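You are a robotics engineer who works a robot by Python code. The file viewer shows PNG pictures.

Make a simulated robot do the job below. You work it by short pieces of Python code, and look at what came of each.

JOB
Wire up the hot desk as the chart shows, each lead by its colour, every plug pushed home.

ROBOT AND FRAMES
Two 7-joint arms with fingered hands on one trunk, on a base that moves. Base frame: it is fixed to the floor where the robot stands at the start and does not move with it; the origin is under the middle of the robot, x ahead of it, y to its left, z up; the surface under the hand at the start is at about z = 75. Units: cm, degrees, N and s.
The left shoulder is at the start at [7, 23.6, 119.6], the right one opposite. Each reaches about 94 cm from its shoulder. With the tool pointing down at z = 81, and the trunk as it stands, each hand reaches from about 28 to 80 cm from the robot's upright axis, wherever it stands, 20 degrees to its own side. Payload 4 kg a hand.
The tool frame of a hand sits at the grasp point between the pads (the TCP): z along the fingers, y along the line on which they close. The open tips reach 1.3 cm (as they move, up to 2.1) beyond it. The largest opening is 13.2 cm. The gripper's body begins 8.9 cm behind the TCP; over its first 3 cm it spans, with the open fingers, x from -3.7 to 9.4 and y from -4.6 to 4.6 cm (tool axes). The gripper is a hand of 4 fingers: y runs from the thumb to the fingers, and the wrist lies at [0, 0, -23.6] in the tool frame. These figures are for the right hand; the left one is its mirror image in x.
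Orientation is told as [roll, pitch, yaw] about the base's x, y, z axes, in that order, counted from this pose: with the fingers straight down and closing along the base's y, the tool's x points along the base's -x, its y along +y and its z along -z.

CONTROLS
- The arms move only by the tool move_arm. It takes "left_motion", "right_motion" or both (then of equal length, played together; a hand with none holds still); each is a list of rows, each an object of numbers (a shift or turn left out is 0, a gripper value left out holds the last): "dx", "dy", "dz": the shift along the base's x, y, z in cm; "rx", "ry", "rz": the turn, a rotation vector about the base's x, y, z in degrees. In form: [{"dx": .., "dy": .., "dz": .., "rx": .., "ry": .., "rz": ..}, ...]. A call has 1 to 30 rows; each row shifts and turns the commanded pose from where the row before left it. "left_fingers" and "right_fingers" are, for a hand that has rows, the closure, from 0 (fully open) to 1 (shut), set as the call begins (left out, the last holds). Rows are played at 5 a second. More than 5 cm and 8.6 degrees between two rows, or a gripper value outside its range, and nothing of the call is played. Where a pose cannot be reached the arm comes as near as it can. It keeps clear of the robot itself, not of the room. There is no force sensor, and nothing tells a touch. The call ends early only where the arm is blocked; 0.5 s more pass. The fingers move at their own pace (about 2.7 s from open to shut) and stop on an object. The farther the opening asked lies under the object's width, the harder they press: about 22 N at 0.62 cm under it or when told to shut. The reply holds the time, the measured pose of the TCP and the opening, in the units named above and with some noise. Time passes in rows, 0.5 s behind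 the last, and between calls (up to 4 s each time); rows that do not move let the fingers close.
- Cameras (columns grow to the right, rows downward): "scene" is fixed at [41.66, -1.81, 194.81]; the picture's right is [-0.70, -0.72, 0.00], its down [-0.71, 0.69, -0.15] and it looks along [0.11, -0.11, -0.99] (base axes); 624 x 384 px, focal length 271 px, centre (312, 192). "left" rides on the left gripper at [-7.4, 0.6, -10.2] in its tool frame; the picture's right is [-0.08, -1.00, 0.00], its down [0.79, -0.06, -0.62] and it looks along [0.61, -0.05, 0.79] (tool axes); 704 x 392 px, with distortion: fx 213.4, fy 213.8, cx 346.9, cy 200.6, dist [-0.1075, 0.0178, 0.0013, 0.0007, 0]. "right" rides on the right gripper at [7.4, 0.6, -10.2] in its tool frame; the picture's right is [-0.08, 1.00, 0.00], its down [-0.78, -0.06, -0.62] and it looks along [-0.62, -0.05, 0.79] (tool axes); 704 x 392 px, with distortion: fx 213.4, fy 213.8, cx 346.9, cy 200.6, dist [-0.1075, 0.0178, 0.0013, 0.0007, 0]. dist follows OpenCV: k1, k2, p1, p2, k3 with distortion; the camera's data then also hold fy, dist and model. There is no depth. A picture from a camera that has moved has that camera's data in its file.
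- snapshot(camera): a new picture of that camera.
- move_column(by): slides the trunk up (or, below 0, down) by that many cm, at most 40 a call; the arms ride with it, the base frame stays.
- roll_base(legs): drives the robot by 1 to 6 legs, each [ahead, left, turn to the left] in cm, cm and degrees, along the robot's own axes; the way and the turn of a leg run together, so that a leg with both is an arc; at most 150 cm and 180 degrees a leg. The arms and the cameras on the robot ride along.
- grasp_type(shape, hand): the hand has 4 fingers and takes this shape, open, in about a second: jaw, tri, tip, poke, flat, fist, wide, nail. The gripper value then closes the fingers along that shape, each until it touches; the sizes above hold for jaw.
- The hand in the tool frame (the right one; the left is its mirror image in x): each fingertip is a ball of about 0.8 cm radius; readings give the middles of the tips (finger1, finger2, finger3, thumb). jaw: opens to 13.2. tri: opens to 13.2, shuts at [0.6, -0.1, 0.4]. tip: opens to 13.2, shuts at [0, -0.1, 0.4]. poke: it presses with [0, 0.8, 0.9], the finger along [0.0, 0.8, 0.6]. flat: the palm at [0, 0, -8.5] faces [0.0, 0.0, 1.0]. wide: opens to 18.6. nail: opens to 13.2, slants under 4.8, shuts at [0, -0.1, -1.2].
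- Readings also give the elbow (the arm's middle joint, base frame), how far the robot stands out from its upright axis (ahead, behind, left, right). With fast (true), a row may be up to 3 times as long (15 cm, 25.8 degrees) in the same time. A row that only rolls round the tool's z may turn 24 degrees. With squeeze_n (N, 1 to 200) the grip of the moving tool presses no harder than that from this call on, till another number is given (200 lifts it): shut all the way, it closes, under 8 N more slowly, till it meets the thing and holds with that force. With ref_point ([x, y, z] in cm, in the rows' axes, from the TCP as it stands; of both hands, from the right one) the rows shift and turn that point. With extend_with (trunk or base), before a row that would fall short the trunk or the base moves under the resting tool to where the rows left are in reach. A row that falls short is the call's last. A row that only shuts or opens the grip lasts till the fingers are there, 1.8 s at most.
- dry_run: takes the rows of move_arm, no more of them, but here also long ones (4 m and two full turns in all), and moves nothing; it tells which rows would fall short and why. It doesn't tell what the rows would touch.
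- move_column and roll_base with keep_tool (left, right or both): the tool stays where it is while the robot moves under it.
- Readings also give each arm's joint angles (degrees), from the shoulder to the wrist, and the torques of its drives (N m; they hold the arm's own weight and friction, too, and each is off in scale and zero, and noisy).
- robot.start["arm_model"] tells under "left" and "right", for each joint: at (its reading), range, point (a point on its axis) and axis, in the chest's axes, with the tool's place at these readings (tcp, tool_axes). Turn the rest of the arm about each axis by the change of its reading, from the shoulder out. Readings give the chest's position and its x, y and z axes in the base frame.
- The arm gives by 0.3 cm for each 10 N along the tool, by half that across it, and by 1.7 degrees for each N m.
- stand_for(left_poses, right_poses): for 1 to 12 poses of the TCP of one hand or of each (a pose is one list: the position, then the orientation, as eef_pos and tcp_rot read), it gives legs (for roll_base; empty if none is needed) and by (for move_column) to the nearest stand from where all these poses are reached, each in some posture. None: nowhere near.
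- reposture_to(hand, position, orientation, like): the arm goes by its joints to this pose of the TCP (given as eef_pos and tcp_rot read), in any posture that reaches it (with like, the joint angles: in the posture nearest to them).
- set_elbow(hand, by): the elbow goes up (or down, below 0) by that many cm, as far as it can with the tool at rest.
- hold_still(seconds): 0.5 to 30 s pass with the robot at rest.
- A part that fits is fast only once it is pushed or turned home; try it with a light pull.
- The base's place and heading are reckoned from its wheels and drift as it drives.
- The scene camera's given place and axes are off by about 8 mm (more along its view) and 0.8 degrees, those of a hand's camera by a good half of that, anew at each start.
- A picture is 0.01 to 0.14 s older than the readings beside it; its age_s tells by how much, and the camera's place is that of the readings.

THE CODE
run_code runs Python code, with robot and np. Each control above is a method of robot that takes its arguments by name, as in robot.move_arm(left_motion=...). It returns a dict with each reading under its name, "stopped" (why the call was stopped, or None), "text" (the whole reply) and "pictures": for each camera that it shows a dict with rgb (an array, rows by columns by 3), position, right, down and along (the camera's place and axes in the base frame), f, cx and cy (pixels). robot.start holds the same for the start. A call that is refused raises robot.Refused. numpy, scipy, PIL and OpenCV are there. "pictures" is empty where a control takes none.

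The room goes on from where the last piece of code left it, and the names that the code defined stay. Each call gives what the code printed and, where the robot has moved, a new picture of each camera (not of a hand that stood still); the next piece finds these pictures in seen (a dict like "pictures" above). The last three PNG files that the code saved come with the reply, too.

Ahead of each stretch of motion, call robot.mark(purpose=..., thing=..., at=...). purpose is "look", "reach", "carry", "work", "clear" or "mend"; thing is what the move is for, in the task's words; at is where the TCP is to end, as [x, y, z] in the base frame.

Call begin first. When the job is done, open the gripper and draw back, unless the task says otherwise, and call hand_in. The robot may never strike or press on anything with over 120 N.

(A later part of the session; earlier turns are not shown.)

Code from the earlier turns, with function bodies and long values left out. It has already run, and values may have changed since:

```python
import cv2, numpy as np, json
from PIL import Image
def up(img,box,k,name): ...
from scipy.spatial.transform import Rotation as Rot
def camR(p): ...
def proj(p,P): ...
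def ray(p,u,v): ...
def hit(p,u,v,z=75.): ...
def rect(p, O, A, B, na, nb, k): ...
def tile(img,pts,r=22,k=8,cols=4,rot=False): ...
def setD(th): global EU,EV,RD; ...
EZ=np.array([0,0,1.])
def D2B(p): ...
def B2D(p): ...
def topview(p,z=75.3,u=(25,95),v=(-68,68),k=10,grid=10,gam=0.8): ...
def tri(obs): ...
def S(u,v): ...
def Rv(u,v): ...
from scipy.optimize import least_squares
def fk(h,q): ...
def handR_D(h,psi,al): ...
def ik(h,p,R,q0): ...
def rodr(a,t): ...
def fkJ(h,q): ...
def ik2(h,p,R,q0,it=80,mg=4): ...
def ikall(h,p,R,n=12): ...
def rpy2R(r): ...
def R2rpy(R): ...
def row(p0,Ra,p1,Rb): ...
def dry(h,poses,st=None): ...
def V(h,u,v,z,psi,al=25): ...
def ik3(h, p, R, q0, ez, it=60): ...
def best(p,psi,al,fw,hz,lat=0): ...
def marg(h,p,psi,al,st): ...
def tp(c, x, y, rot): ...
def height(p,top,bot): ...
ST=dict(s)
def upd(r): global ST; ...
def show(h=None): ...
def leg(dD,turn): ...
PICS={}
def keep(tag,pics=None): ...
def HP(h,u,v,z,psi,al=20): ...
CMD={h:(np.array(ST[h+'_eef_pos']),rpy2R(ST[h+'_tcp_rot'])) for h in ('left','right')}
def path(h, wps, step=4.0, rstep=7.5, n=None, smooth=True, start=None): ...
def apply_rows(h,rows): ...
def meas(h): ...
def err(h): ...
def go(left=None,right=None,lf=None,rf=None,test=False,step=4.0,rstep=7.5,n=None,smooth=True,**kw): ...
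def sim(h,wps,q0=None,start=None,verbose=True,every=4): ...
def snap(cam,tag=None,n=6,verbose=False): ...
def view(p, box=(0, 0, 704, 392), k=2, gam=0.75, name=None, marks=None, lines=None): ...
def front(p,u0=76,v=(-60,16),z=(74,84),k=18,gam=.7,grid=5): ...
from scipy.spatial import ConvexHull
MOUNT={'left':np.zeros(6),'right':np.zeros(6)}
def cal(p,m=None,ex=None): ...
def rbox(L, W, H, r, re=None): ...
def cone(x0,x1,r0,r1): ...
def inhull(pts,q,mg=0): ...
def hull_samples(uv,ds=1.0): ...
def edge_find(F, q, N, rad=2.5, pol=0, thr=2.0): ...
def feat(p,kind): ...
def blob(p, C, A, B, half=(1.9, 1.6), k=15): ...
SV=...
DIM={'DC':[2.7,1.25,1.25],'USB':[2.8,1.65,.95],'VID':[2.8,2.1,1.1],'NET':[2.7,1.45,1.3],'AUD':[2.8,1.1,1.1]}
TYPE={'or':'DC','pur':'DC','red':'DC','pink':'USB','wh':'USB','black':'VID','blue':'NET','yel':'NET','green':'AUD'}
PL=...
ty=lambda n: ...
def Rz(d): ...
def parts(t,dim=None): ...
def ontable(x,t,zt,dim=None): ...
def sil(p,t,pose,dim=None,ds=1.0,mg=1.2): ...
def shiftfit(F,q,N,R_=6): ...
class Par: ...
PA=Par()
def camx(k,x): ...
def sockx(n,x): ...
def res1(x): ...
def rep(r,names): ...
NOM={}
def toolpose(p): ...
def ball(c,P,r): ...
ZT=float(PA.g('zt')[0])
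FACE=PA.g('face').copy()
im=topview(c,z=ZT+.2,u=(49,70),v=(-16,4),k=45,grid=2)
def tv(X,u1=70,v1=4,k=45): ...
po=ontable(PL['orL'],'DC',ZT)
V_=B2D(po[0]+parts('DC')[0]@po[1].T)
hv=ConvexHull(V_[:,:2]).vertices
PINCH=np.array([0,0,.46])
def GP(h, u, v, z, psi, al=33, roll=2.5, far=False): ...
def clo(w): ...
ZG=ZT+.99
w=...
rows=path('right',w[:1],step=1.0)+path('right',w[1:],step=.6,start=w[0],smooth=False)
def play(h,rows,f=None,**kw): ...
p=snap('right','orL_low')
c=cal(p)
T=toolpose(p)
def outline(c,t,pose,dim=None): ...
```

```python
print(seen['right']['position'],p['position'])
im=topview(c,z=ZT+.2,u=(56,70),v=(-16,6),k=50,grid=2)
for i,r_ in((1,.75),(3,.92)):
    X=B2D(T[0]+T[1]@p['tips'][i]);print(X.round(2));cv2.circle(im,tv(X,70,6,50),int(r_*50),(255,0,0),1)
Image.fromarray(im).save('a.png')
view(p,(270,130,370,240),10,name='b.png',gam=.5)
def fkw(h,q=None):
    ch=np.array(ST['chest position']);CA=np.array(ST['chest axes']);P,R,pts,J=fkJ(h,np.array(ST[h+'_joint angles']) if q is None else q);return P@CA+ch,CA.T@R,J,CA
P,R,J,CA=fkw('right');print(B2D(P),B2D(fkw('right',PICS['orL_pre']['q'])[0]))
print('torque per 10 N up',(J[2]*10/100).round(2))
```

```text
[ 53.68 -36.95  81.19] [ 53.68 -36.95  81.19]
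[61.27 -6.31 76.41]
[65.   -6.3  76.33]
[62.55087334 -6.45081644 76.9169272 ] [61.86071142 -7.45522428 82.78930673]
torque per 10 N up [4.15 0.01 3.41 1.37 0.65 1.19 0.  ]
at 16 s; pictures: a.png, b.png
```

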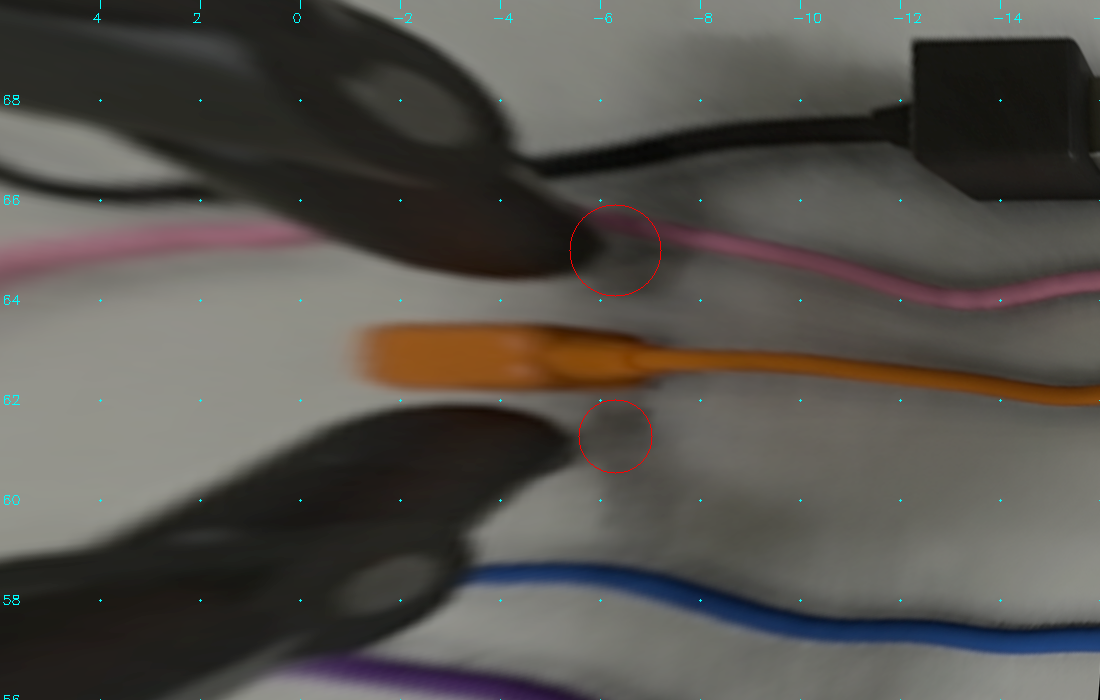

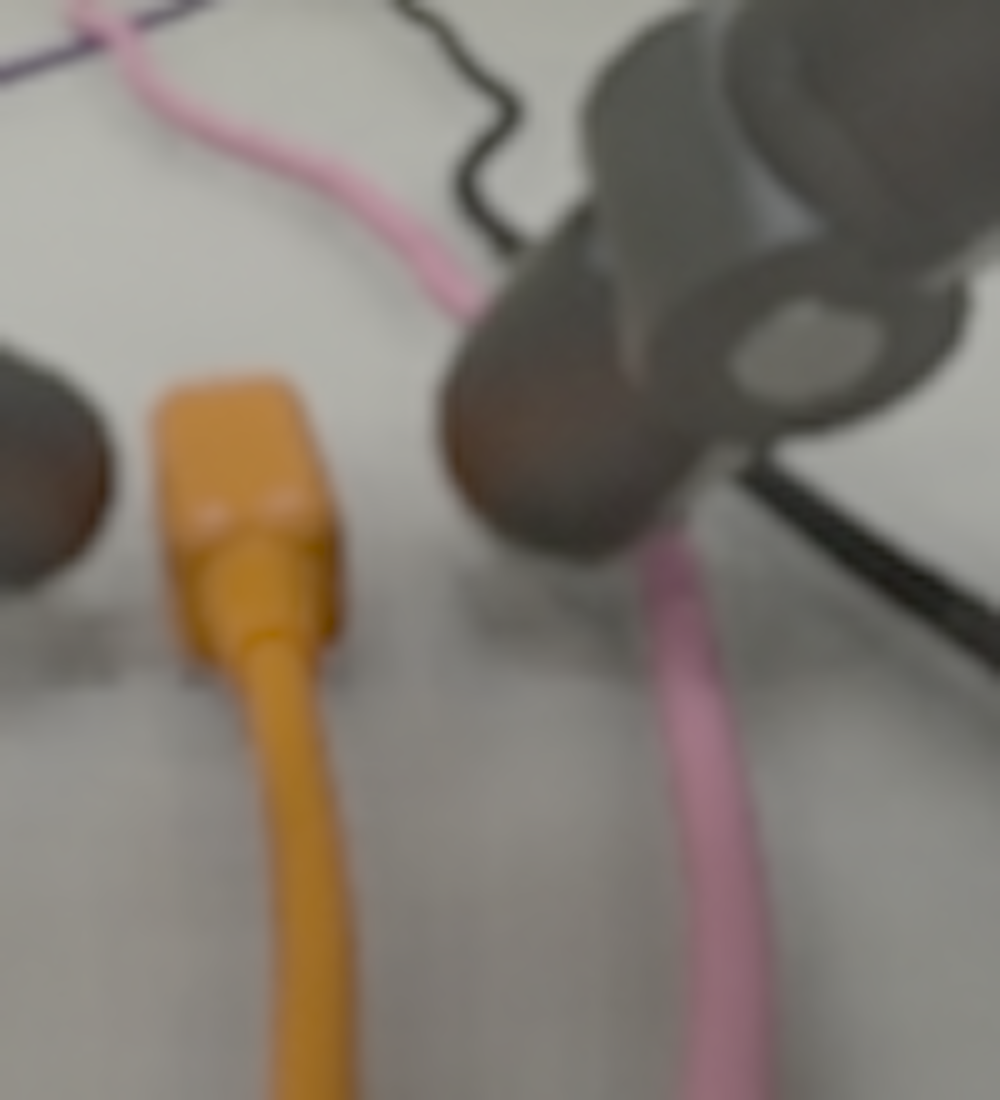

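```python
def sock(n): return np.array([FACE[0]-np.radians(FACE[1])*SV[n],SV[n],FACE[2]])
def register(p,socks=(),plugs=(),sig=(.15,.15,.15,.15,.15,.15),verbose=True):
    ex=np.zeros(6);sig=np.array(sig)
    for it in range(4):
        c=cal(p,ex=ex);O=[(D2B(sock(n)),blob(c,D2B(sock(n)),-EV,-EZ)) for n in socks];E=[]
        for n in plugs:
            po=ontable(PL[n],ty(n),ZT);I,J,Wt,N,uv=sil(c,ty(n),po,ds=2);off,ok,b=edge_find(feat(p,'rgb'),uv,N,rad=4 if it<2 else 2,thr=6)
            V_=po[0]+parts(ty(n))[0]@po[1].T;E.append(((V_[I]*(1-Wt[:,None])+V_[J]*Wt[:,None])[ok],N[ok],(uv+N*off[:,None])[ok]))
        def f(x):
            c=cal(p,ex=x);return np.concatenate([x/sig]+[(proj(c,X)-m)/.3 for X,m in O]+[((proj(c,X)-m)*N).sum(1)/1.2 for X,N,m in E])
        r=least_squares(f,ex,loss='soft_l1');ex=r.x
    if verbose:print('ex D',B2D(ex[:3]).round(2),B2D(ex[3:]).round(2),'res',np.abs(r.fun[6:6+2*len(O)]*.3).round(2),np.median(np.abs(r.fun[6+2*len(O):]))*1.2 if E else '')
    return ex
ex=register(p,['dAUD','dUB'],['blackR','purR','orL','blueL']);c=cal(p,ex=ex)
L_=sum([outline(c,ty(n),ontable(PL[n],ty(n),ZT)) for n in ['blackR','purR','orL','blueL']],[])
view(p,(40,0,704,320),2,name='a.png',lines=L_,marks=[proj(c,D2B(sock(n))) for n in SV]);
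view(p,(80,0,260,150),7,name='b.png',gam=.6);view(p,(520,0,704,130),7,name='c.png',gam=.6);
```

```text
ex D [ 0.04  0.   -0.11] [-0.05 -0.11  0.02] res [0.06 0.08 0.14 0.03] 0.1112214945978165
Traceback (most recent call last):
  File "code29", line 17, in <module>
    view(p,(40,0,704,320),2,name='a.png',lines=L_,marks=[proj(c,D2B(sock(n))) for n in SV]);
    ~~~~^^^^^^^^^^^^^^^^^^^^^^^^^^^^^^^^^^^^^^^^^^^^^^^^^^^^^^^^^^^^^^^^^^^^^^^^^^^^^^^^^^^
  File "code20", line 25, in view
    for m in (marks if marks is not None else []): cv2.circle(im,T(m),32,(0,255,255),-1,cv2.LINE_AA,4)
                                                   ~~~~~~~~~~^^^^^^^^^^^^^^^^^^^^^^^^^^^^^^^^^^^^^^^^^
cv2.error: OpenCV(4.12.0) :-1: error: (-5:Bad argument) in function 'circle'
> Overload resolution failed:
>  - Can't parse 'center'. Sequence item with index 0 has a wrong type
>  - Can't parse 'center'. Sequence item with index 0 has a wrong type
at 16 s; pictures: none, as the robot has not moved
```

```python
_view=view
def view(p,box=(0,0,704,392),k=2,gam=0.75,name=None,marks=None,lines=None):
    if marks is not None: marks=[m for m in marks if np.abs(m).max()<2000]
    if lines is not None: lines=[l for l in lines if np.abs(l).max()<5000]
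    return _view(p,box,k,gam,name,marks,lines)
def drow(du=0,dv=0,dz=0,n=1,rv=(0,0,0)):
    d=D2B((du,dv,dz))/n;r=D2B(rv)/n;return [dict(dx=float(d[0]),dy=float(d[1]),dz=float(d[2]),rx=float(r[0]),ry=float(r[1]),rz=float(r[2]))]*n
TQ=[]
def tq(h): TQ.append((ST[h+'_joint angles'],ST[h+'_joint torques']));print('tq',ST[h+'_joint torques'])
play('right',drow(-.15,0,-.13,2),clo(1.5));tq('right')
play('right',drow(n=2),1.0);tq('right')
p=snap('right','orL_shut');ex=register(p,['dAUD','dUB'],['blackR','purR','blueL']);c=cal(p,ex=ex)
def toolc(c):
    # tool pose from a calibrated camera
    m=MOUNT[c['cam']];R=cv2.Rodrigues(np.radians(m[3:]))[0]@camR(c);pos=c['position']-m[:3]@R
    t_,R_=NOM[c['cam']];Rt=R.T@R_;return pos-Rt@t_,Rt
T=toolc(c);print('tool-cmd',B2D(T[0]-CMD['right'][0]).round(2),ST['right_fingertips'],[B2D(T[0]+T[1]@p['tips'][i]).round(2) for i in (1,3)])
view(p,(290,140,410,240),10,name='a.png',lines=[ball(c,T[0]+T[1]@p['tips'][i],r_) for i,r_ in((1,.75),(3,.92))]+outline(c,'DC',ontable(PL['orL'],'DC',ZT)));
view(p,(80,0,260,150),7,name='b.png',gam=.6);view(p,(520,0,704,130),7,name='c.png',gam=.6);
```

```text
right err [ 0.21 -0.03  0.18] [ 0.13 -0.07  0.08] w 1.63
tq [13.14, 5.86, 5.77, 1.38, -0.04, -0.19, 0.13]
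right err [ 0.23 -0.01  0.15] [ 0.13 -0.07  0.08] w 0.84
tq [13.34, 5.33, 5.69, 1.02, -0.21, 0.03, 0.1]
ex D [ 0.08  0.02 -0.04] [ 0.02 -0.14  0.17] res [0.03 0.05 0.12 0.02] 0.10532849557664256
tool-cmd [ 0.3  -0.06  0.16] [[2.31, 9.14, -0.29], [0.03, 1.01, 0.51], [-2.29, 9.19, -0.33], [0.03, -1.33, 0.32]] [array([61.95, -6.4 , 76.06]), array([64.29, -6.52, 76.13])]
at 18 s; pictures: scene, right, a.png, b.png, c.png
```

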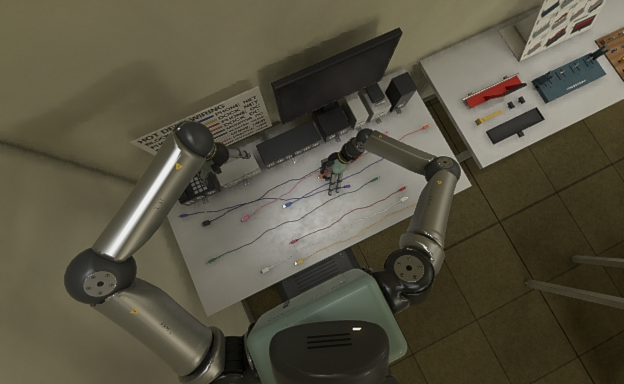

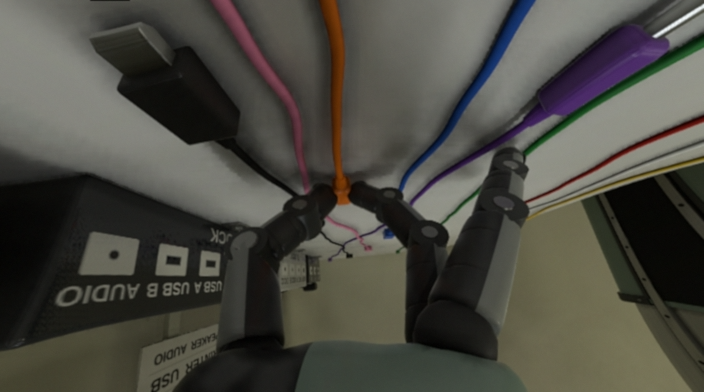

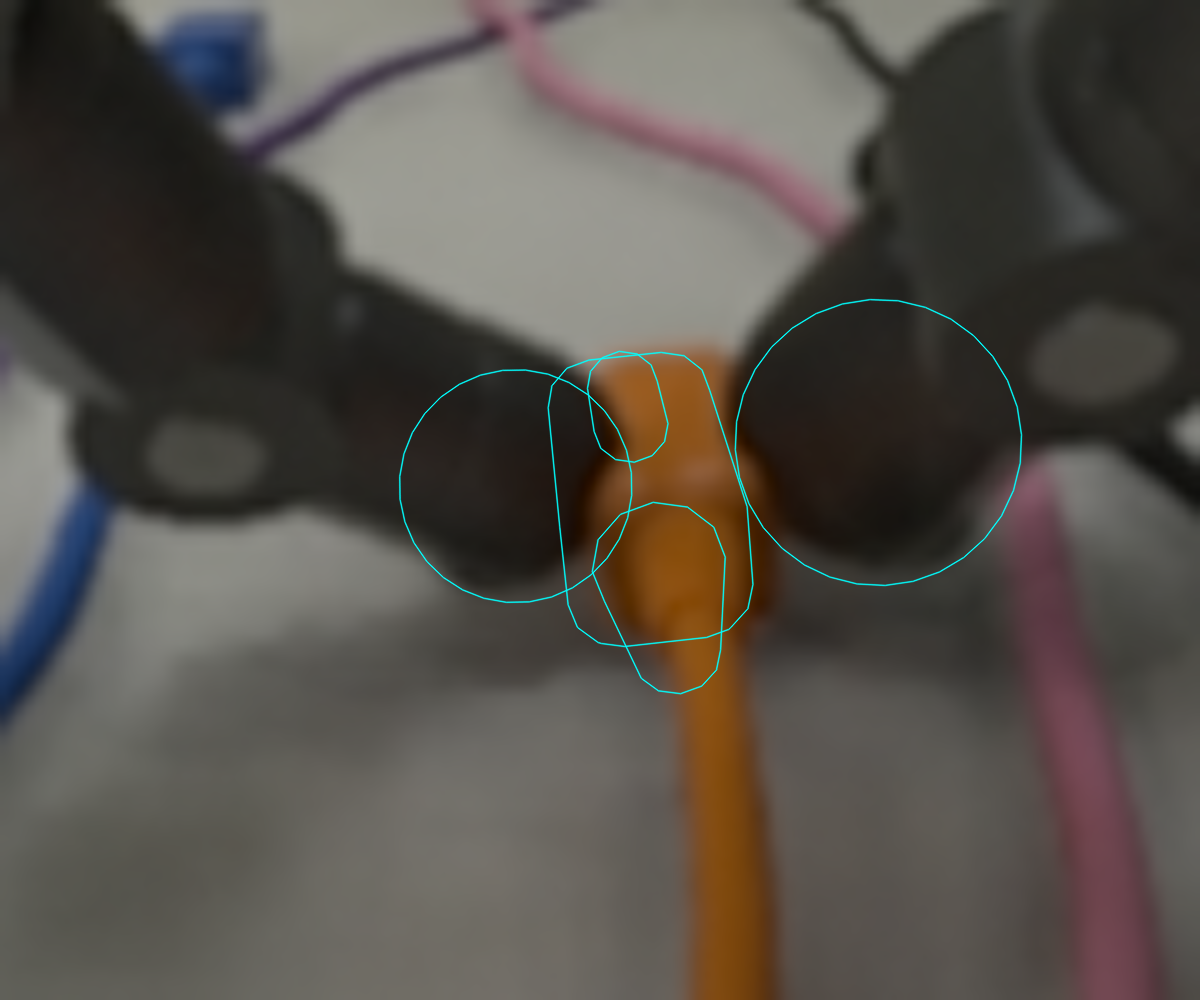

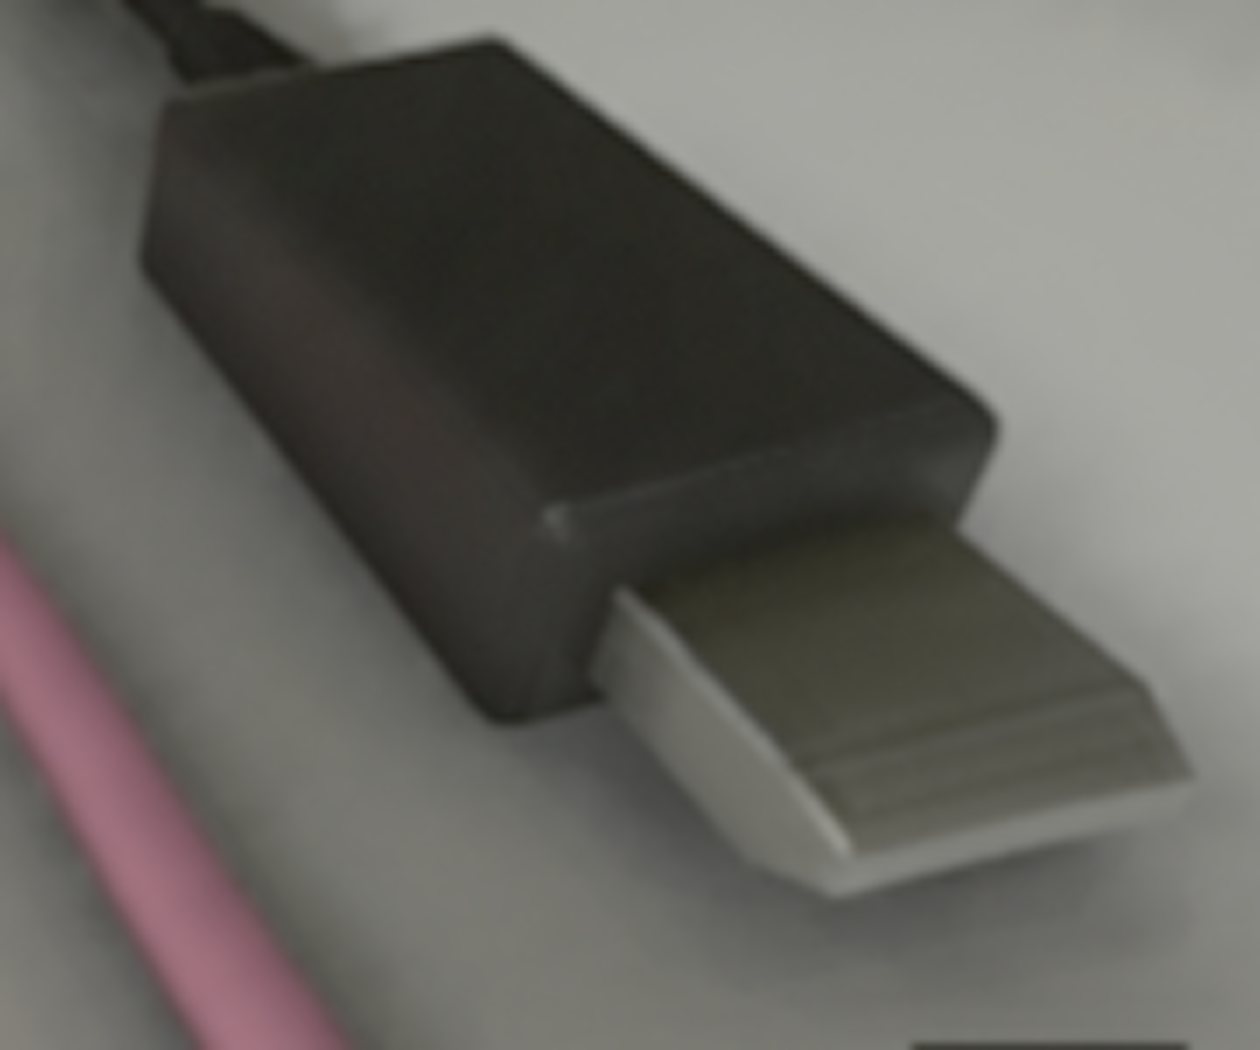

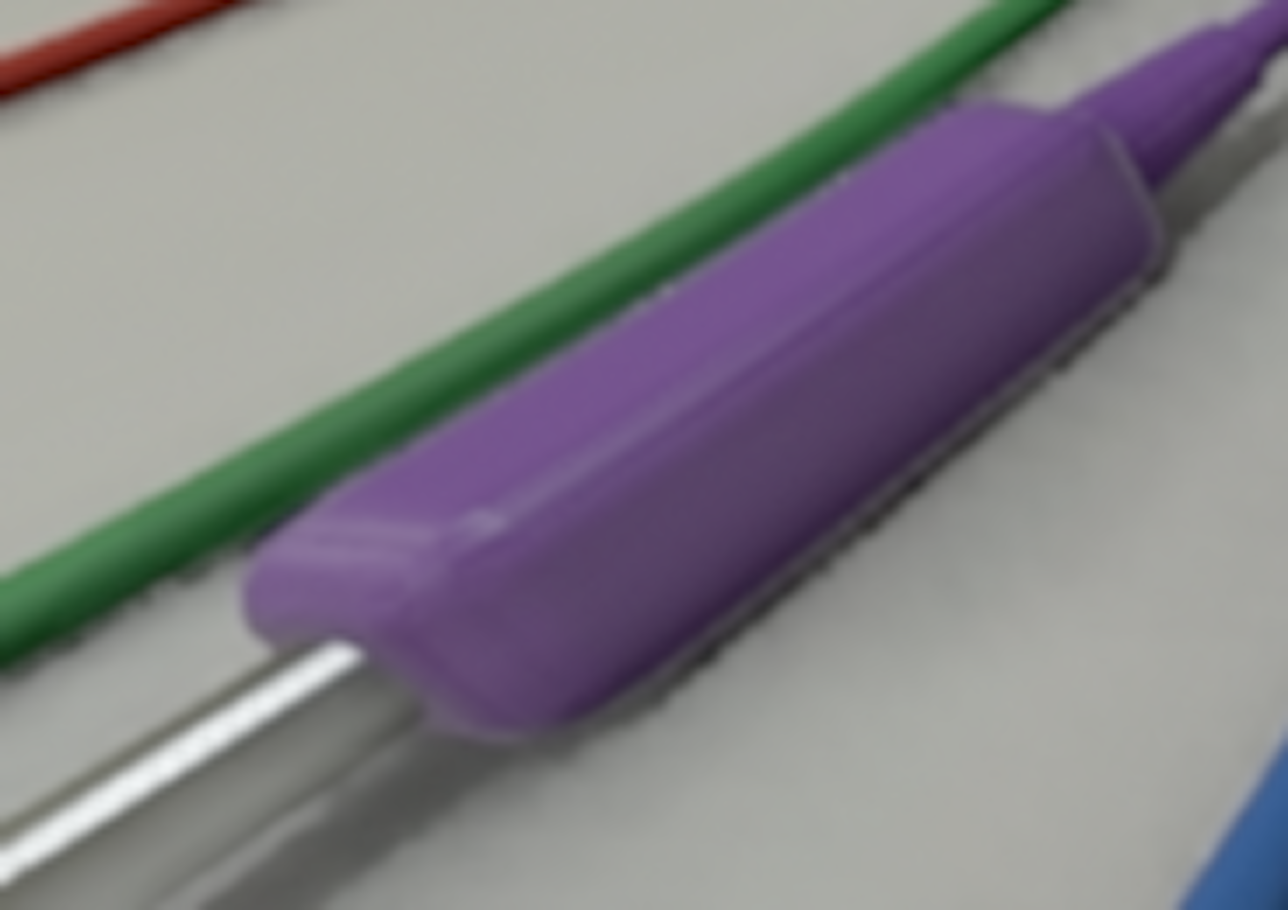

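```python
w=[GP('right',62.7,-5.5,80.5,88),GP('right',62.7,5,81,40),GP('right',68.5,8.4,79.9,0),GP('right',71.6,8.4,79.7,0)]
robot.mark(purpose='carry',thing="orange lead's plug to DOCK DC",at=w[-1][0].tolist())
rows=drow(dz=.6)+drow(dz=1.0)
st=(CMD['right'][0]+[0,0,1.6],CMD['right'][1])
rows+=path('right',w,step=2.2,rstep=6.5,start=st);print(len(rows))
play('right',rows);tq('right');show('right');print(ST['right_fingertips'])
p=snap('right','orL_ins')
view(p,(290,140,410,250),10,name='a.png');view(p,(100,100,600,320),3,name='b.png');
```

```text
18
right err [ 0.07 -0.01  0.21] [0.35 0.05 0.05] w 0.75
tq [16.37, 1.35, 7.79, 4.48, 1.0, -0.47, 0.0]
right D [71.42  8.38 80.3 ] rpy [3.4, -32.9, -20.0] w 0.75 q [48.7, 32.3, -74.7, 101.4, -53.4, -60.0, 37.8] el [ 45. -22. 108.]
[[2.34, 7.77, 0.41], [-0.03, 1.07, 0.54], [-2.29, 8.01, 0.36], [0.0, -1.41, 0.33]]
at 22 s; pictures: scene, right, a.png, b.png
```

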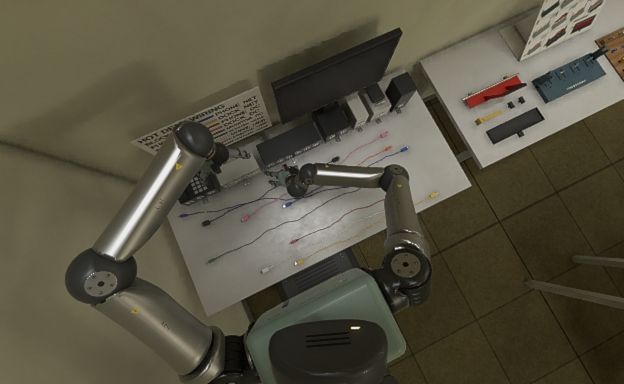

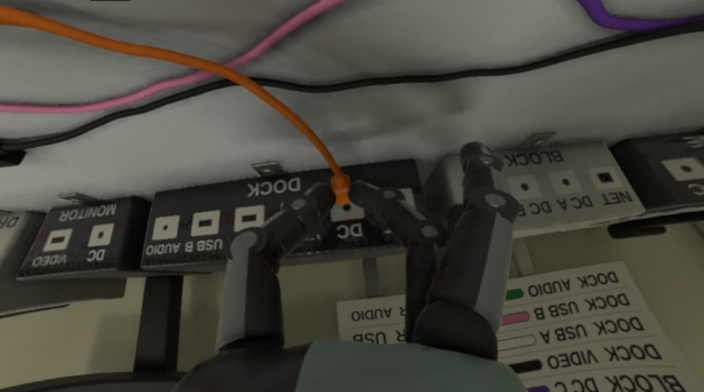

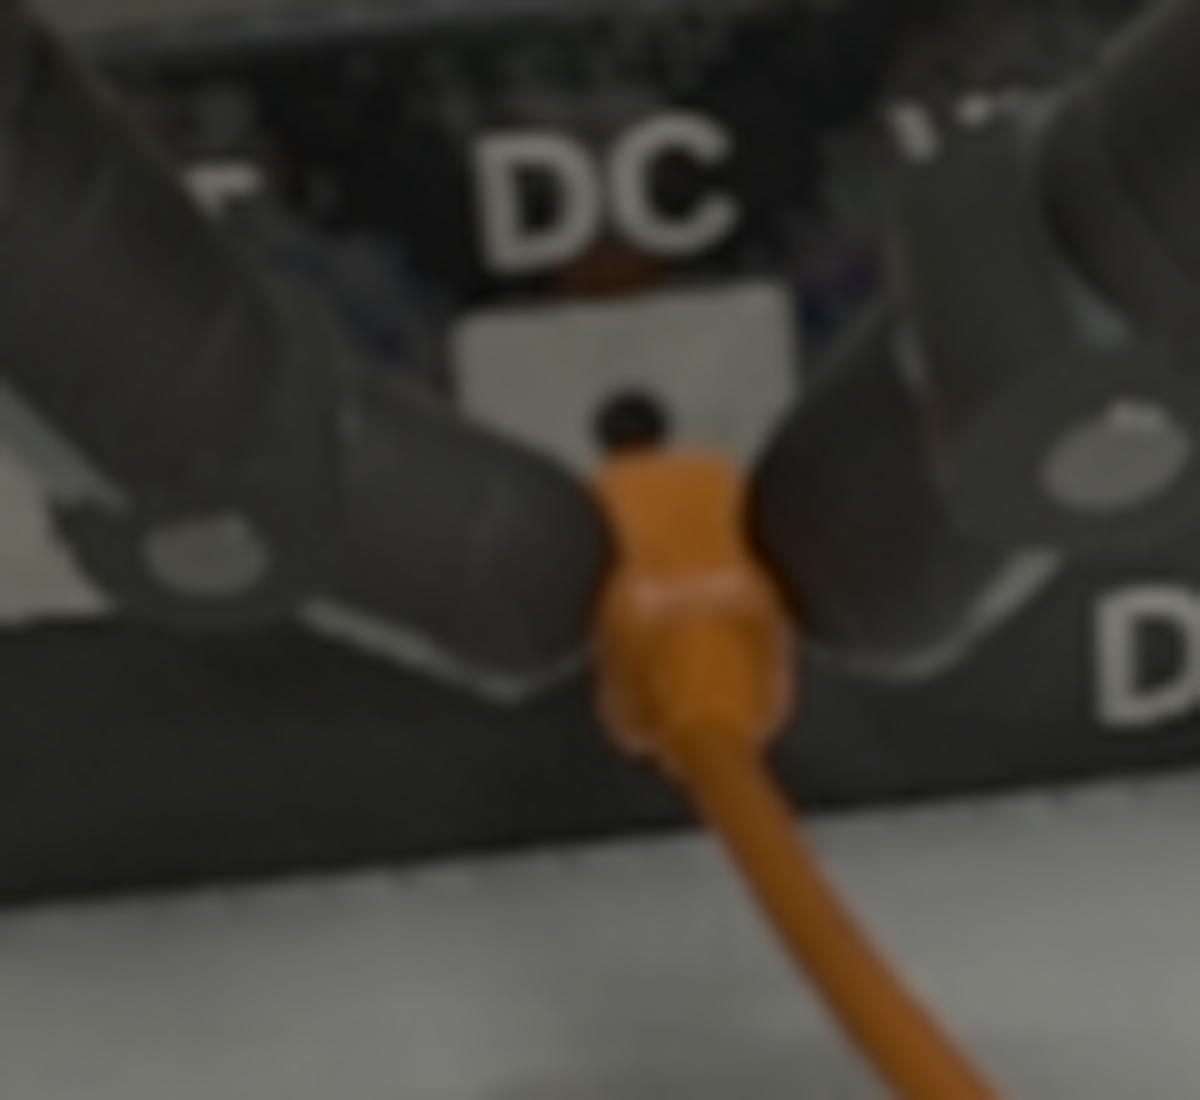

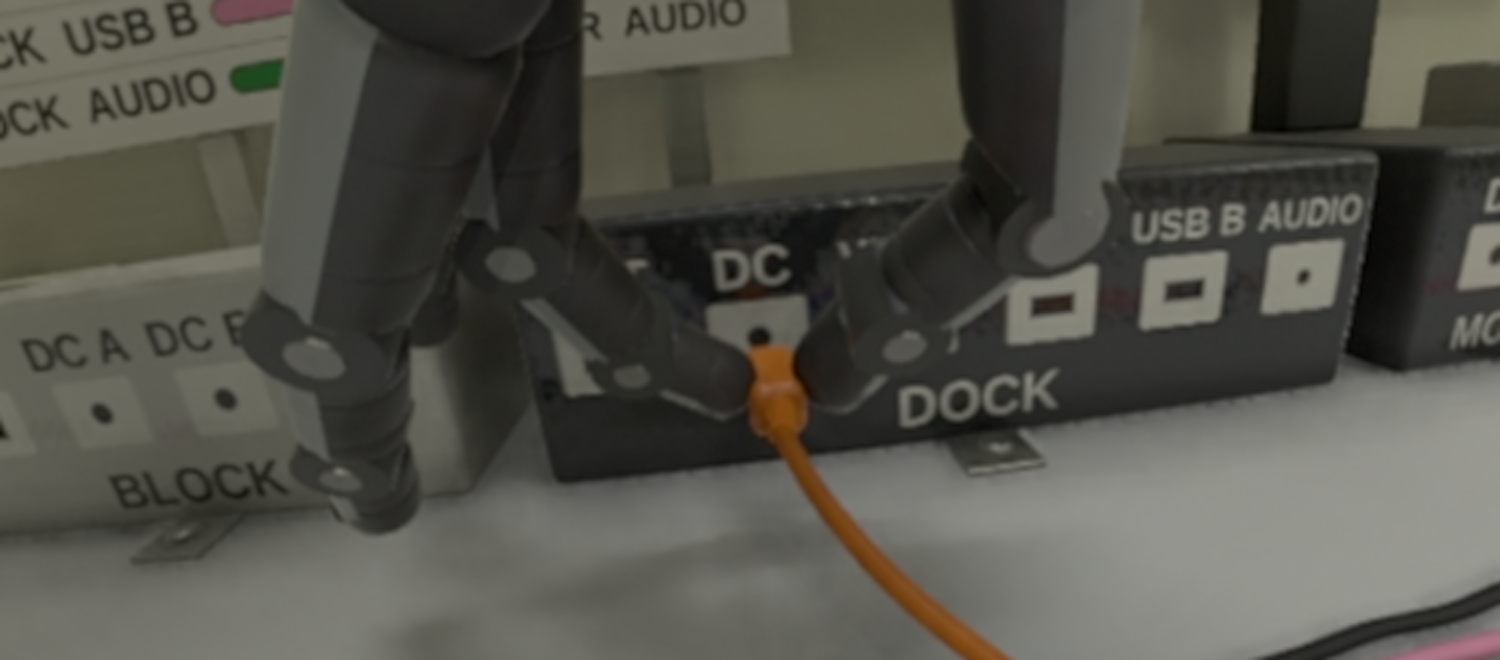

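```python
def seg_dist(o,X,C):
    d=X-o;t=np.clip(((C-o)*d).sum(1)/(d*d).sum(1),0,1);return np.linalg.norm(o+d*t[:,None]-C,axis=1)
def finger_balls(T,tips,h):
    B=[]
    for i,r_,dirn in((1,.74,(0,.85,-.52)),(3,.92,(0,-.6,-.8))):
        for s_ in(0,.5,1.0,1.6):B.append((T[0]+T[1]@(tips[i]+s_*np.array(dirn)),r_+.04*s_))
    return B
def inhand_pose(T,g):
    return T[0]+T[1]@g[0],T[1]@g[1]
def perturb(po,x):
    return po[0]+po[1]@x[:3],po[1]@Rot.from_rotvec(x[3:],degrees=True).as_matrix()
def fit_plug(c,t,po0,sig,balls=(),rad=(4,3,2,1.5,1.5),kind='rgb',thr=5,x0=None,dim=None,extra=None,mgb=.08):
    x=np.zeros(6) if x0 is None else np.array(x0,float);sig=np.array(sig,float);F=feat(PICS_RAW(c),kind);body=parts(t,dim)[0]
    for rd in rad:
        po=perturb(po0,x);I,J,Wt,N,uv=sil(c,t,po,dim,ds=.8,mg=1.5);Xl=body[I]*(1-Wt[:,None])+body[J]*Wt[:,None];X=po[0]+Xl@po[1].T
        off,ok,b=edge_find(F,uv,N,rad=rd,thr=thr)
        for C,r_ in balls: ok&=seg_dist(c['position'],X,C)>r_+mgb
        if extra is not None: ok&=extra(uv,Xl)
        m=(uv+N*off[:,None])[ok];Xl=Xl[ok];N=N[ok]
        def f(x):
            po=perturb(po0,x);return np.r_[x/sig,((proj(c,po[0]+Xl@po[1].T)-m)*N).sum(1)/.5]
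        r=least_squares(f,x,loss='soft_l1',x_scale=sig);x=r.x
    cov=np.sqrt(np.diag(np.linalg.inv(r.jac.T@r.jac)))
    print('plug x',x.round(2),'+-',cov.round(2),'n',len(m),'res',(np.median(abs(r.fun[6:]))*.5).round(2))
    return perturb(po0,x),m
PICS_RAW=lambda c:c
def pdesc(po):
    R=RD.T@po[1];y,p_,r_=Rot.from_matrix(R).as_euler('ZYX',degrees=True);return B2D(po[0]).round(2),'yaw %.1f down %.1f roll %.1f'%(y,p_,r_)
p=PICS['orL_shut'];c=cal(p,ex=register(p,['dAUD','dUB'],['blackR','purR','blueL']));T=toolc(c)
po0=ontable([PL['orL'][0]+.15,PL['orL'][1],PL['orL'][2]],'DC',ZT)
po,m=fit_plug(c,'DC',po0,[.08,.2,.1,4,4,4],finger_balls(T,p['tips'],'right'));print(pdesc(po))
a=view(p,(320,165,370,225),16,lines=outline(c,'DC',po),marks=m)
G0=(T[1].T@(po[0]-T[0]),T[1].T@po[1]);print(G0[0])
p=PICS['orL_ins'];ex=register(p,['dUA','dUB','dAUD','mDC','mVID'],sig=[.2]*3+[.2]*3);c=cal(p,ex=ex);T=toolc(c);print('tool-cmd',B2D(T[0]-CMD['right'][0]).round(2))
po,m=fit_plug(c,'DC',inhand_pose(T,G0),[.08,.2,.15,4,6,6],finger_balls(T,p['tips'],'right'));print(pdesc(po),sock('dDC'))
def bezel(c,n,w=2.8,h_=2.2):
    S_=sock(n);return proj(c,D2B(S_+np.array([(0,a*w/2,b*h_/2) for a,b in((1,1),(-1,1),(-1,-1),(1,-1),(1,1))])))
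b=view(p,(320,165,370,225),16,lines=outline(c,'DC',po)+[bezel(c,'dDC')],marks=list(m)+[proj(c,D2B(sock('dDC')))])
Image.fromarray(np.hstack([a,b])).save('a.png')
Image.fromarray(front(c,u0=76.45,v=(-5,45),z=(74,86),k=28,grid=2)).save('b.png')
print([B2D(T[0]+T[1]@t_).round(2) for t_ in p['tips']])
```

```text
ex D [ 0.08  0.02 -0.04] [ 0.02 -0.14  0.17] res [0.03 0.05 0.12 0.02] 0.10532849557664256
plug x [ 0.01  0.06 -0.01 -2.5  -0.19 -9.62] +- [0.08 0.02 0.04 2.95 1.35 0.98] n 33 res 0.15
(array([62.89, -5.69, 75.65]), 'yaw 79.8 down -0.4 roll -2.5')
[-0.36256791  0.06088886  1.222585  ]
ex D [ 0.   -0.04 -0.02] [-0.03  0.01 -0.05] res [0.1  0.03 0.03 0.05 0.12 0.03 0.   0.03 0.04 0.03] 
tool-cmd [0.07 0.06 0.1 ]
plug x [ 0.04 -0.07  0.07 11.74  5.94  2.49] +- [0.09 0.02 0.04 3.17 0.93 0.88] n 34 res 0.13
(array([72.42,  8.47, 79.43]), 'yaw -7.0 down 5.5 roll 9.9') [76.3855969   8.40225511 79.28269444]
[array([69.71, 16.29, 78.94]), array([71.74,  9.53, 79.8 ]), array([73.56, 16.39, 81.51]), array([71.6 ,  7.05, 79.84])]
at 22 s; pictures: a.png, b.png
```

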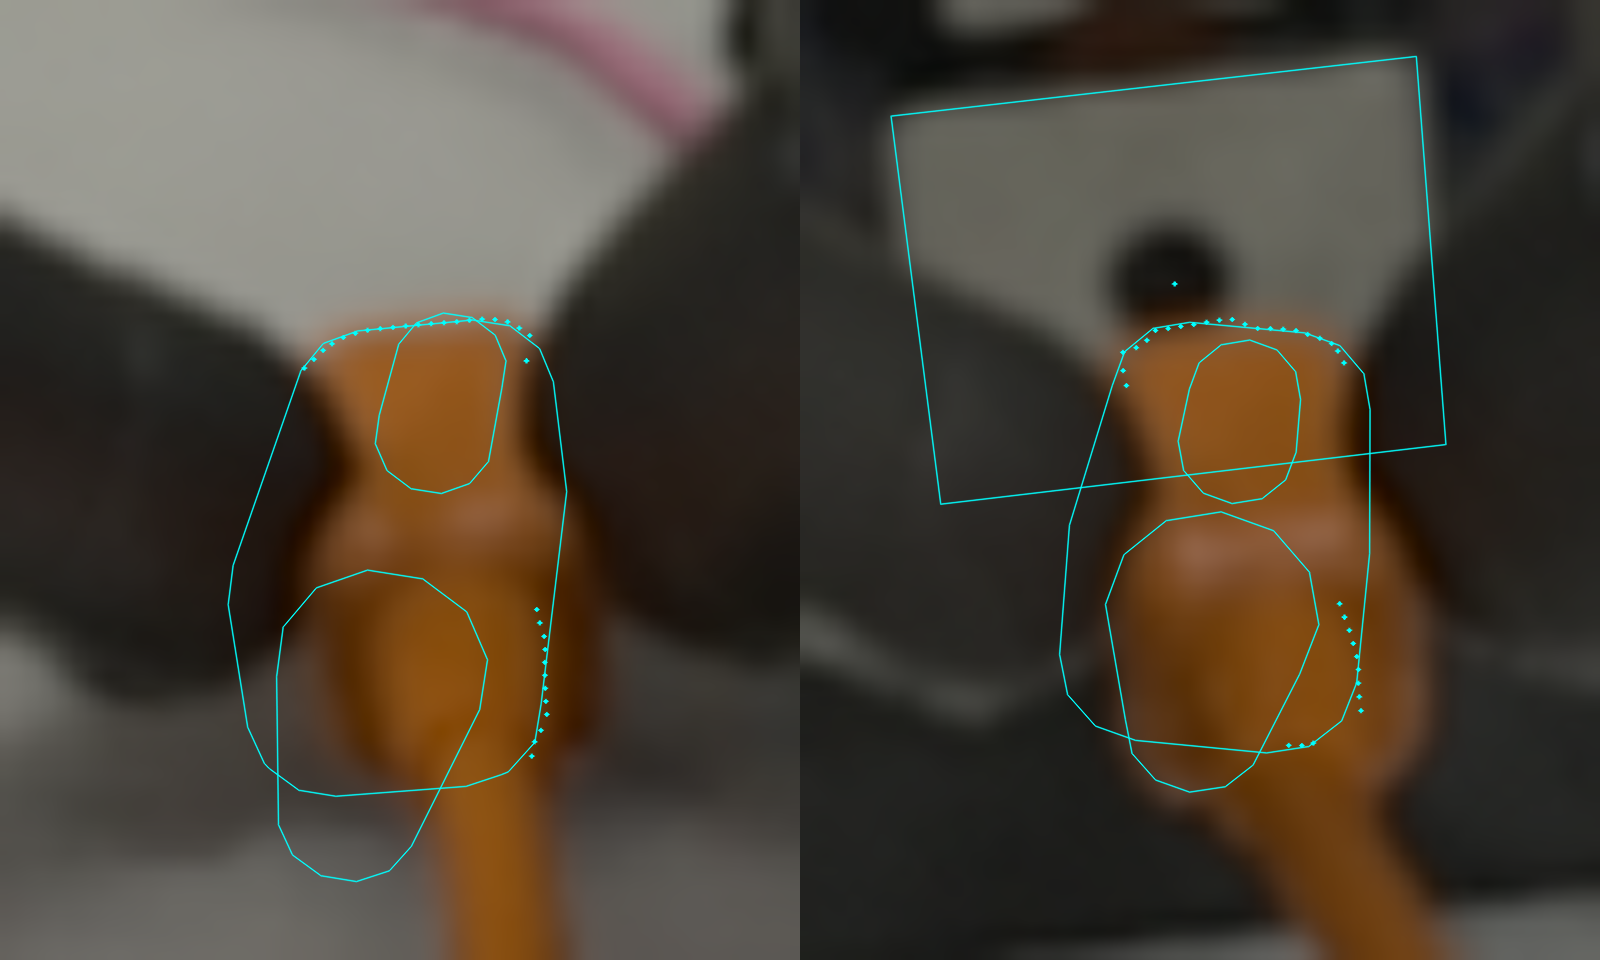

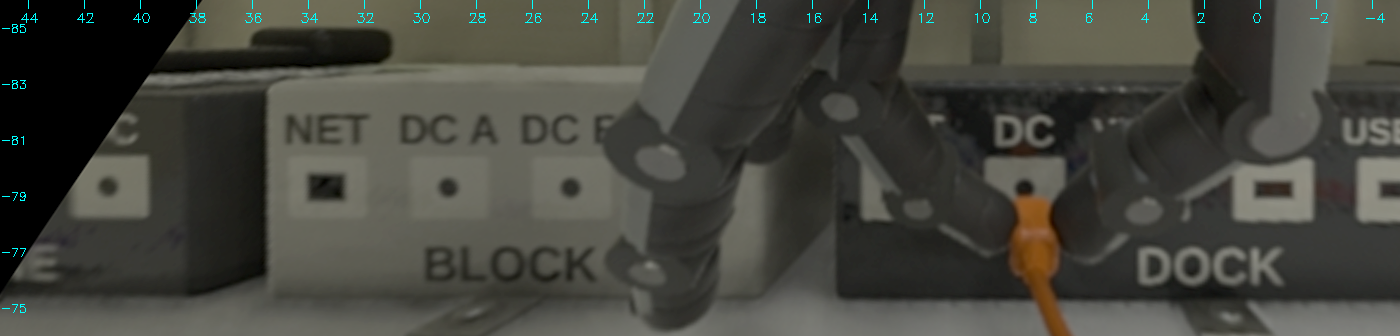

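```python
COL={'or':(1,.45,.05),'pur':(.55,.2,.75),'red':(1,.1,.1),'pink':(1,.5,.68),'blue':(.1,.3,.9),'yel':(1,.8,.05),'green':(.15,.7,.2)}
def chroma(p,col,k0=40):
    im=p.get('rgbf',p['rgb']).astype(np.float32);d=np.array(COL[col],np.float32);d=d-d.mean();d/=np.linalg.norm(d)
    return (255*(im@d)/(im.sum(2)+k0))[...,None].astype(np.float32)
def chview(p,F,box,k,**kw):
    q=dict(p);q['rgbf']=np.repeat(np.clip(F*255/np.percentile(F[box[1]:box[3],box[0]:box[2]],99.5),0,255),3,2);return view(q,box,k,gam=1,**kw)
box=(320,165,370,225)
a=chview(PICS['orL_shut'],chroma(PICS['orL_shut'],'or'),box,10);b=chview(PICS['orL_ins'],chroma(PICS['orL_ins'],'or'),box,10);l=chview(PICS['orL_low'],chroma(PICS['orL_low'],'or'),box,10)
Image.fromarray(np.vstack([np.hstack([l,a,b]),np.hstack([view(PICS[k],box,10,gam=.5) for k in('orL_low','orL_shut','orL_ins')])])).save('a.png')
```

```text
at 22 s; pictures: a.png
```

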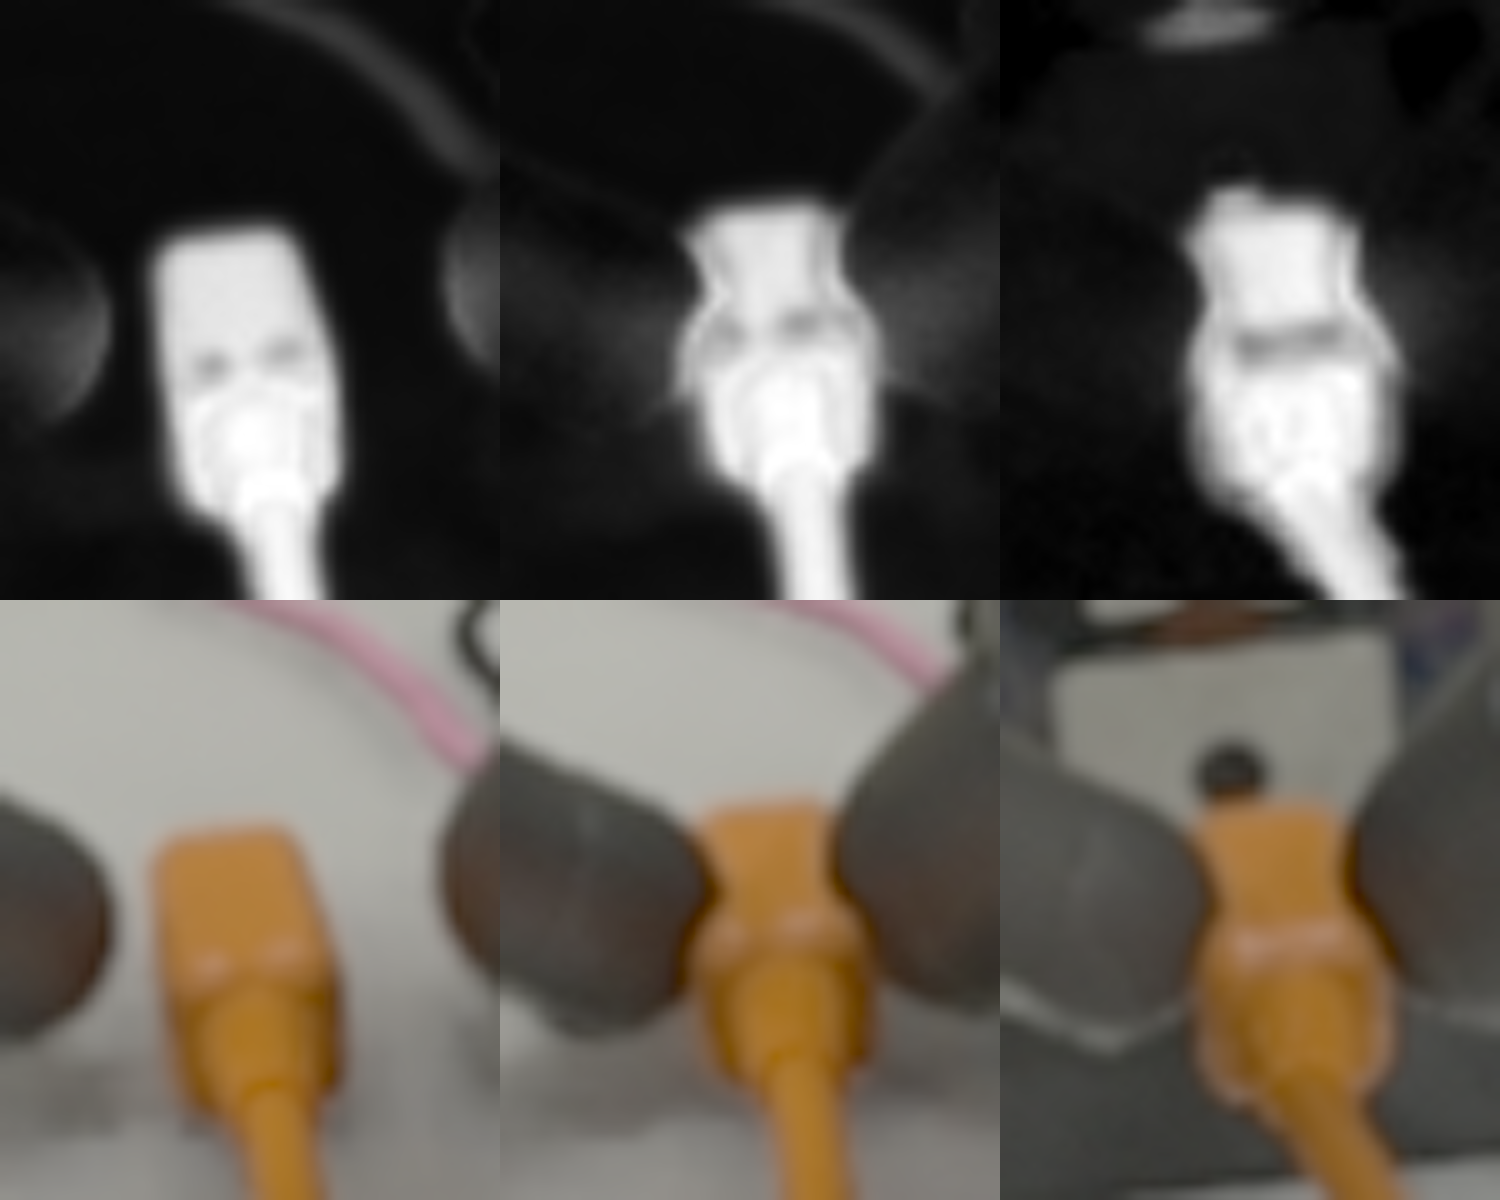

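```python
def chroma_lin(p,col):
    im=p.get('rgbf',p['rgb']).astype(np.float32);d=np.array(COL[col],np.float32);d=d-d.mean();d/=np.linalg.norm(d);return (im@d)[...,None]
def fit_plug(c,col,po0,sig,balls=(),stages=None,x0=None,dim=None,extra=None,mgb=.06,verbose=True,mgboot=1.5):
    t=TYPE[col];x=np.zeros(6) if x0 is None else np.array(x0,float);sig=np.array(sig,float);body=parts(t,dim)[0]
    if stages is None:
        if col in COL:
            A=chroma(c,col);B=chroma_lin(c,col);stages=[(A,4,-1,6),(A,3,-1,6),(A,2,-1,6),(B,1.2,-1,2),(B,1.,-1,2)]
        else:
            A=feat(c,'rgb');stages=[(A,r_,0,4) for r_ in(3,2,1.5,1.2)]
    for F,rd,pol,thr in stages:
        po=perturb(po0,x);I,J,Wt,N,uv=sil(c,t,po,dim,ds=.8,mg=mgboot);Xl=body[I]*(1-Wt[:,None])+body[J]*Wt[:,None];X=po[0]+Xl@po[1].T
        off,ok,b=edge_find(F,uv,N,rad=rd,thr=thr,pol=pol)
        for C,r_ in balls: ok&=seg_dist(c['position'],X,C)>r_+mgb
        if extra is not None: ok&=extra(uv,Xl)
        m=(uv+N*off[:,None])[ok];Xl=Xl[ok];N=N[ok]
        def f(x):
            po=perturb(po0,x);return np.r_[x/sig,((proj(c,po[0]+Xl@po[1].T)-m)*N).sum(1)/.5]
        r=least_squares(f,x,loss='soft_l1',x_scale=sig);x=r.x
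    cov=np.sqrt(np.diag(np.linalg.inv(r.jac.T@r.jac)))
    if verbose:print('plug x',x.round(2),'+-',cov.round(2),'n',len(m),'res',(np.median(abs(r.fun[6:]))*.5).round(2))
    return perturb(po0,x),m
ims=[]
p=PICS['orL_low'];c=cal(p,ex=register(p,['dAUD','dUB'],['blackR','purR','blueL']));T=toolc(c)
po,m=fit_plug(c,'or',ontable(PL['orL'],'DC',ZT),[.1,.2,.1,4,4,4]);print(pdesc(po));ims.append(view(p,box,10,lines=outline(c,'DC',po),marks=m))
p=PICS['orL_shut'];c=cal(p,ex=register(p,['dAUD','dUB'],['blackR','purR','blueL']));T=toolc(c)
po,m=fit_plug(c,'or',po0,[.08,.2,.1,4,4,4],finger_balls(T,p['tips'],'right'));print(pdesc(po));ims.append(view(p,box,10,lines=outline(c,'DC',po),marks=m))
G0=(T[1].T@(po[0]-T[0]),T[1].T@po[1]);print(G0[0])
p=PICS['orL_ins'];ex=register(p,['dUA','dUB','dAUD','mDC','mVID'],sig=[.2]*3+[.2]*3);c=cal(p,ex=ex);T=toolc(c)
po,m=fit_plug(c,'or',inhand_pose(T,G0),[.1,.2,.15,4,6,6],finger_balls(T,p['tips'],'right'));print(pdesc(po),sock('dDC'));ims.append(view(p,box,10,lines=outline(c,'DC',po),marks=m))
Image.fromarray(np.hstack(ims)).save('a.png')
print('nose tip',B2D(po[0]+po[1][:,0]*(DIM['DC'][0]/2+1.0)).round(2))
```

```text
ex D [ 0.04  0.   -0.11] [-0.05 -0.1   0.02] res [0.04 0.11 0.16 0.01] 0.09245051215158423
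plug x [ 0.45 -0.01 -0.15 -3.38  1.2  -0.92] +- [0.2  0.01 0.09 1.89 1.23 0.36] n 80 res 0.16
(array([62.82, -5.25, 75.51]), 'yaw 88.5 down 1.2 roll -3.4')
ex D [ 0.08  0.02 -0.04] [ 0.02 -0.14  0.17] res [0.03 0.05 0.12 0.02] 0.10532849557664256
plug x [ 0.06 -0.07  0.02 -0.83  2.96 -1.95] +- [0.1  0.02 0.04 2.4  0.82 0.81] n 35 res 0.14
(array([63.02, -5.64, 75.68]), 'yaw 87.5 down 2.9 roll -0.9')
[-0.42271746 -0.07123702  1.22074223]
ex D [ 0.   -0.04 -0.02] [-0.03  0.01 -0.05] res [0.1  0.03 0.03 0.05 0.12 0.03 0.   0.03 0.04 0.03] 
plug x [ 0.01 -0.04 -0.1   6.22 -5.02  1.28] +- [0.09 0.01 0.04 2.58 0.93 0.72] n 45 res 0.1
(array([72.44,  8.36, 79.29]), 'yaw -1.2 down -2.0 roll 5.9') [76.3855969   8.40225511 79.28269444]
nose tip [74.72  8.32 79.37]
at 22 s; pictures: a.png
```

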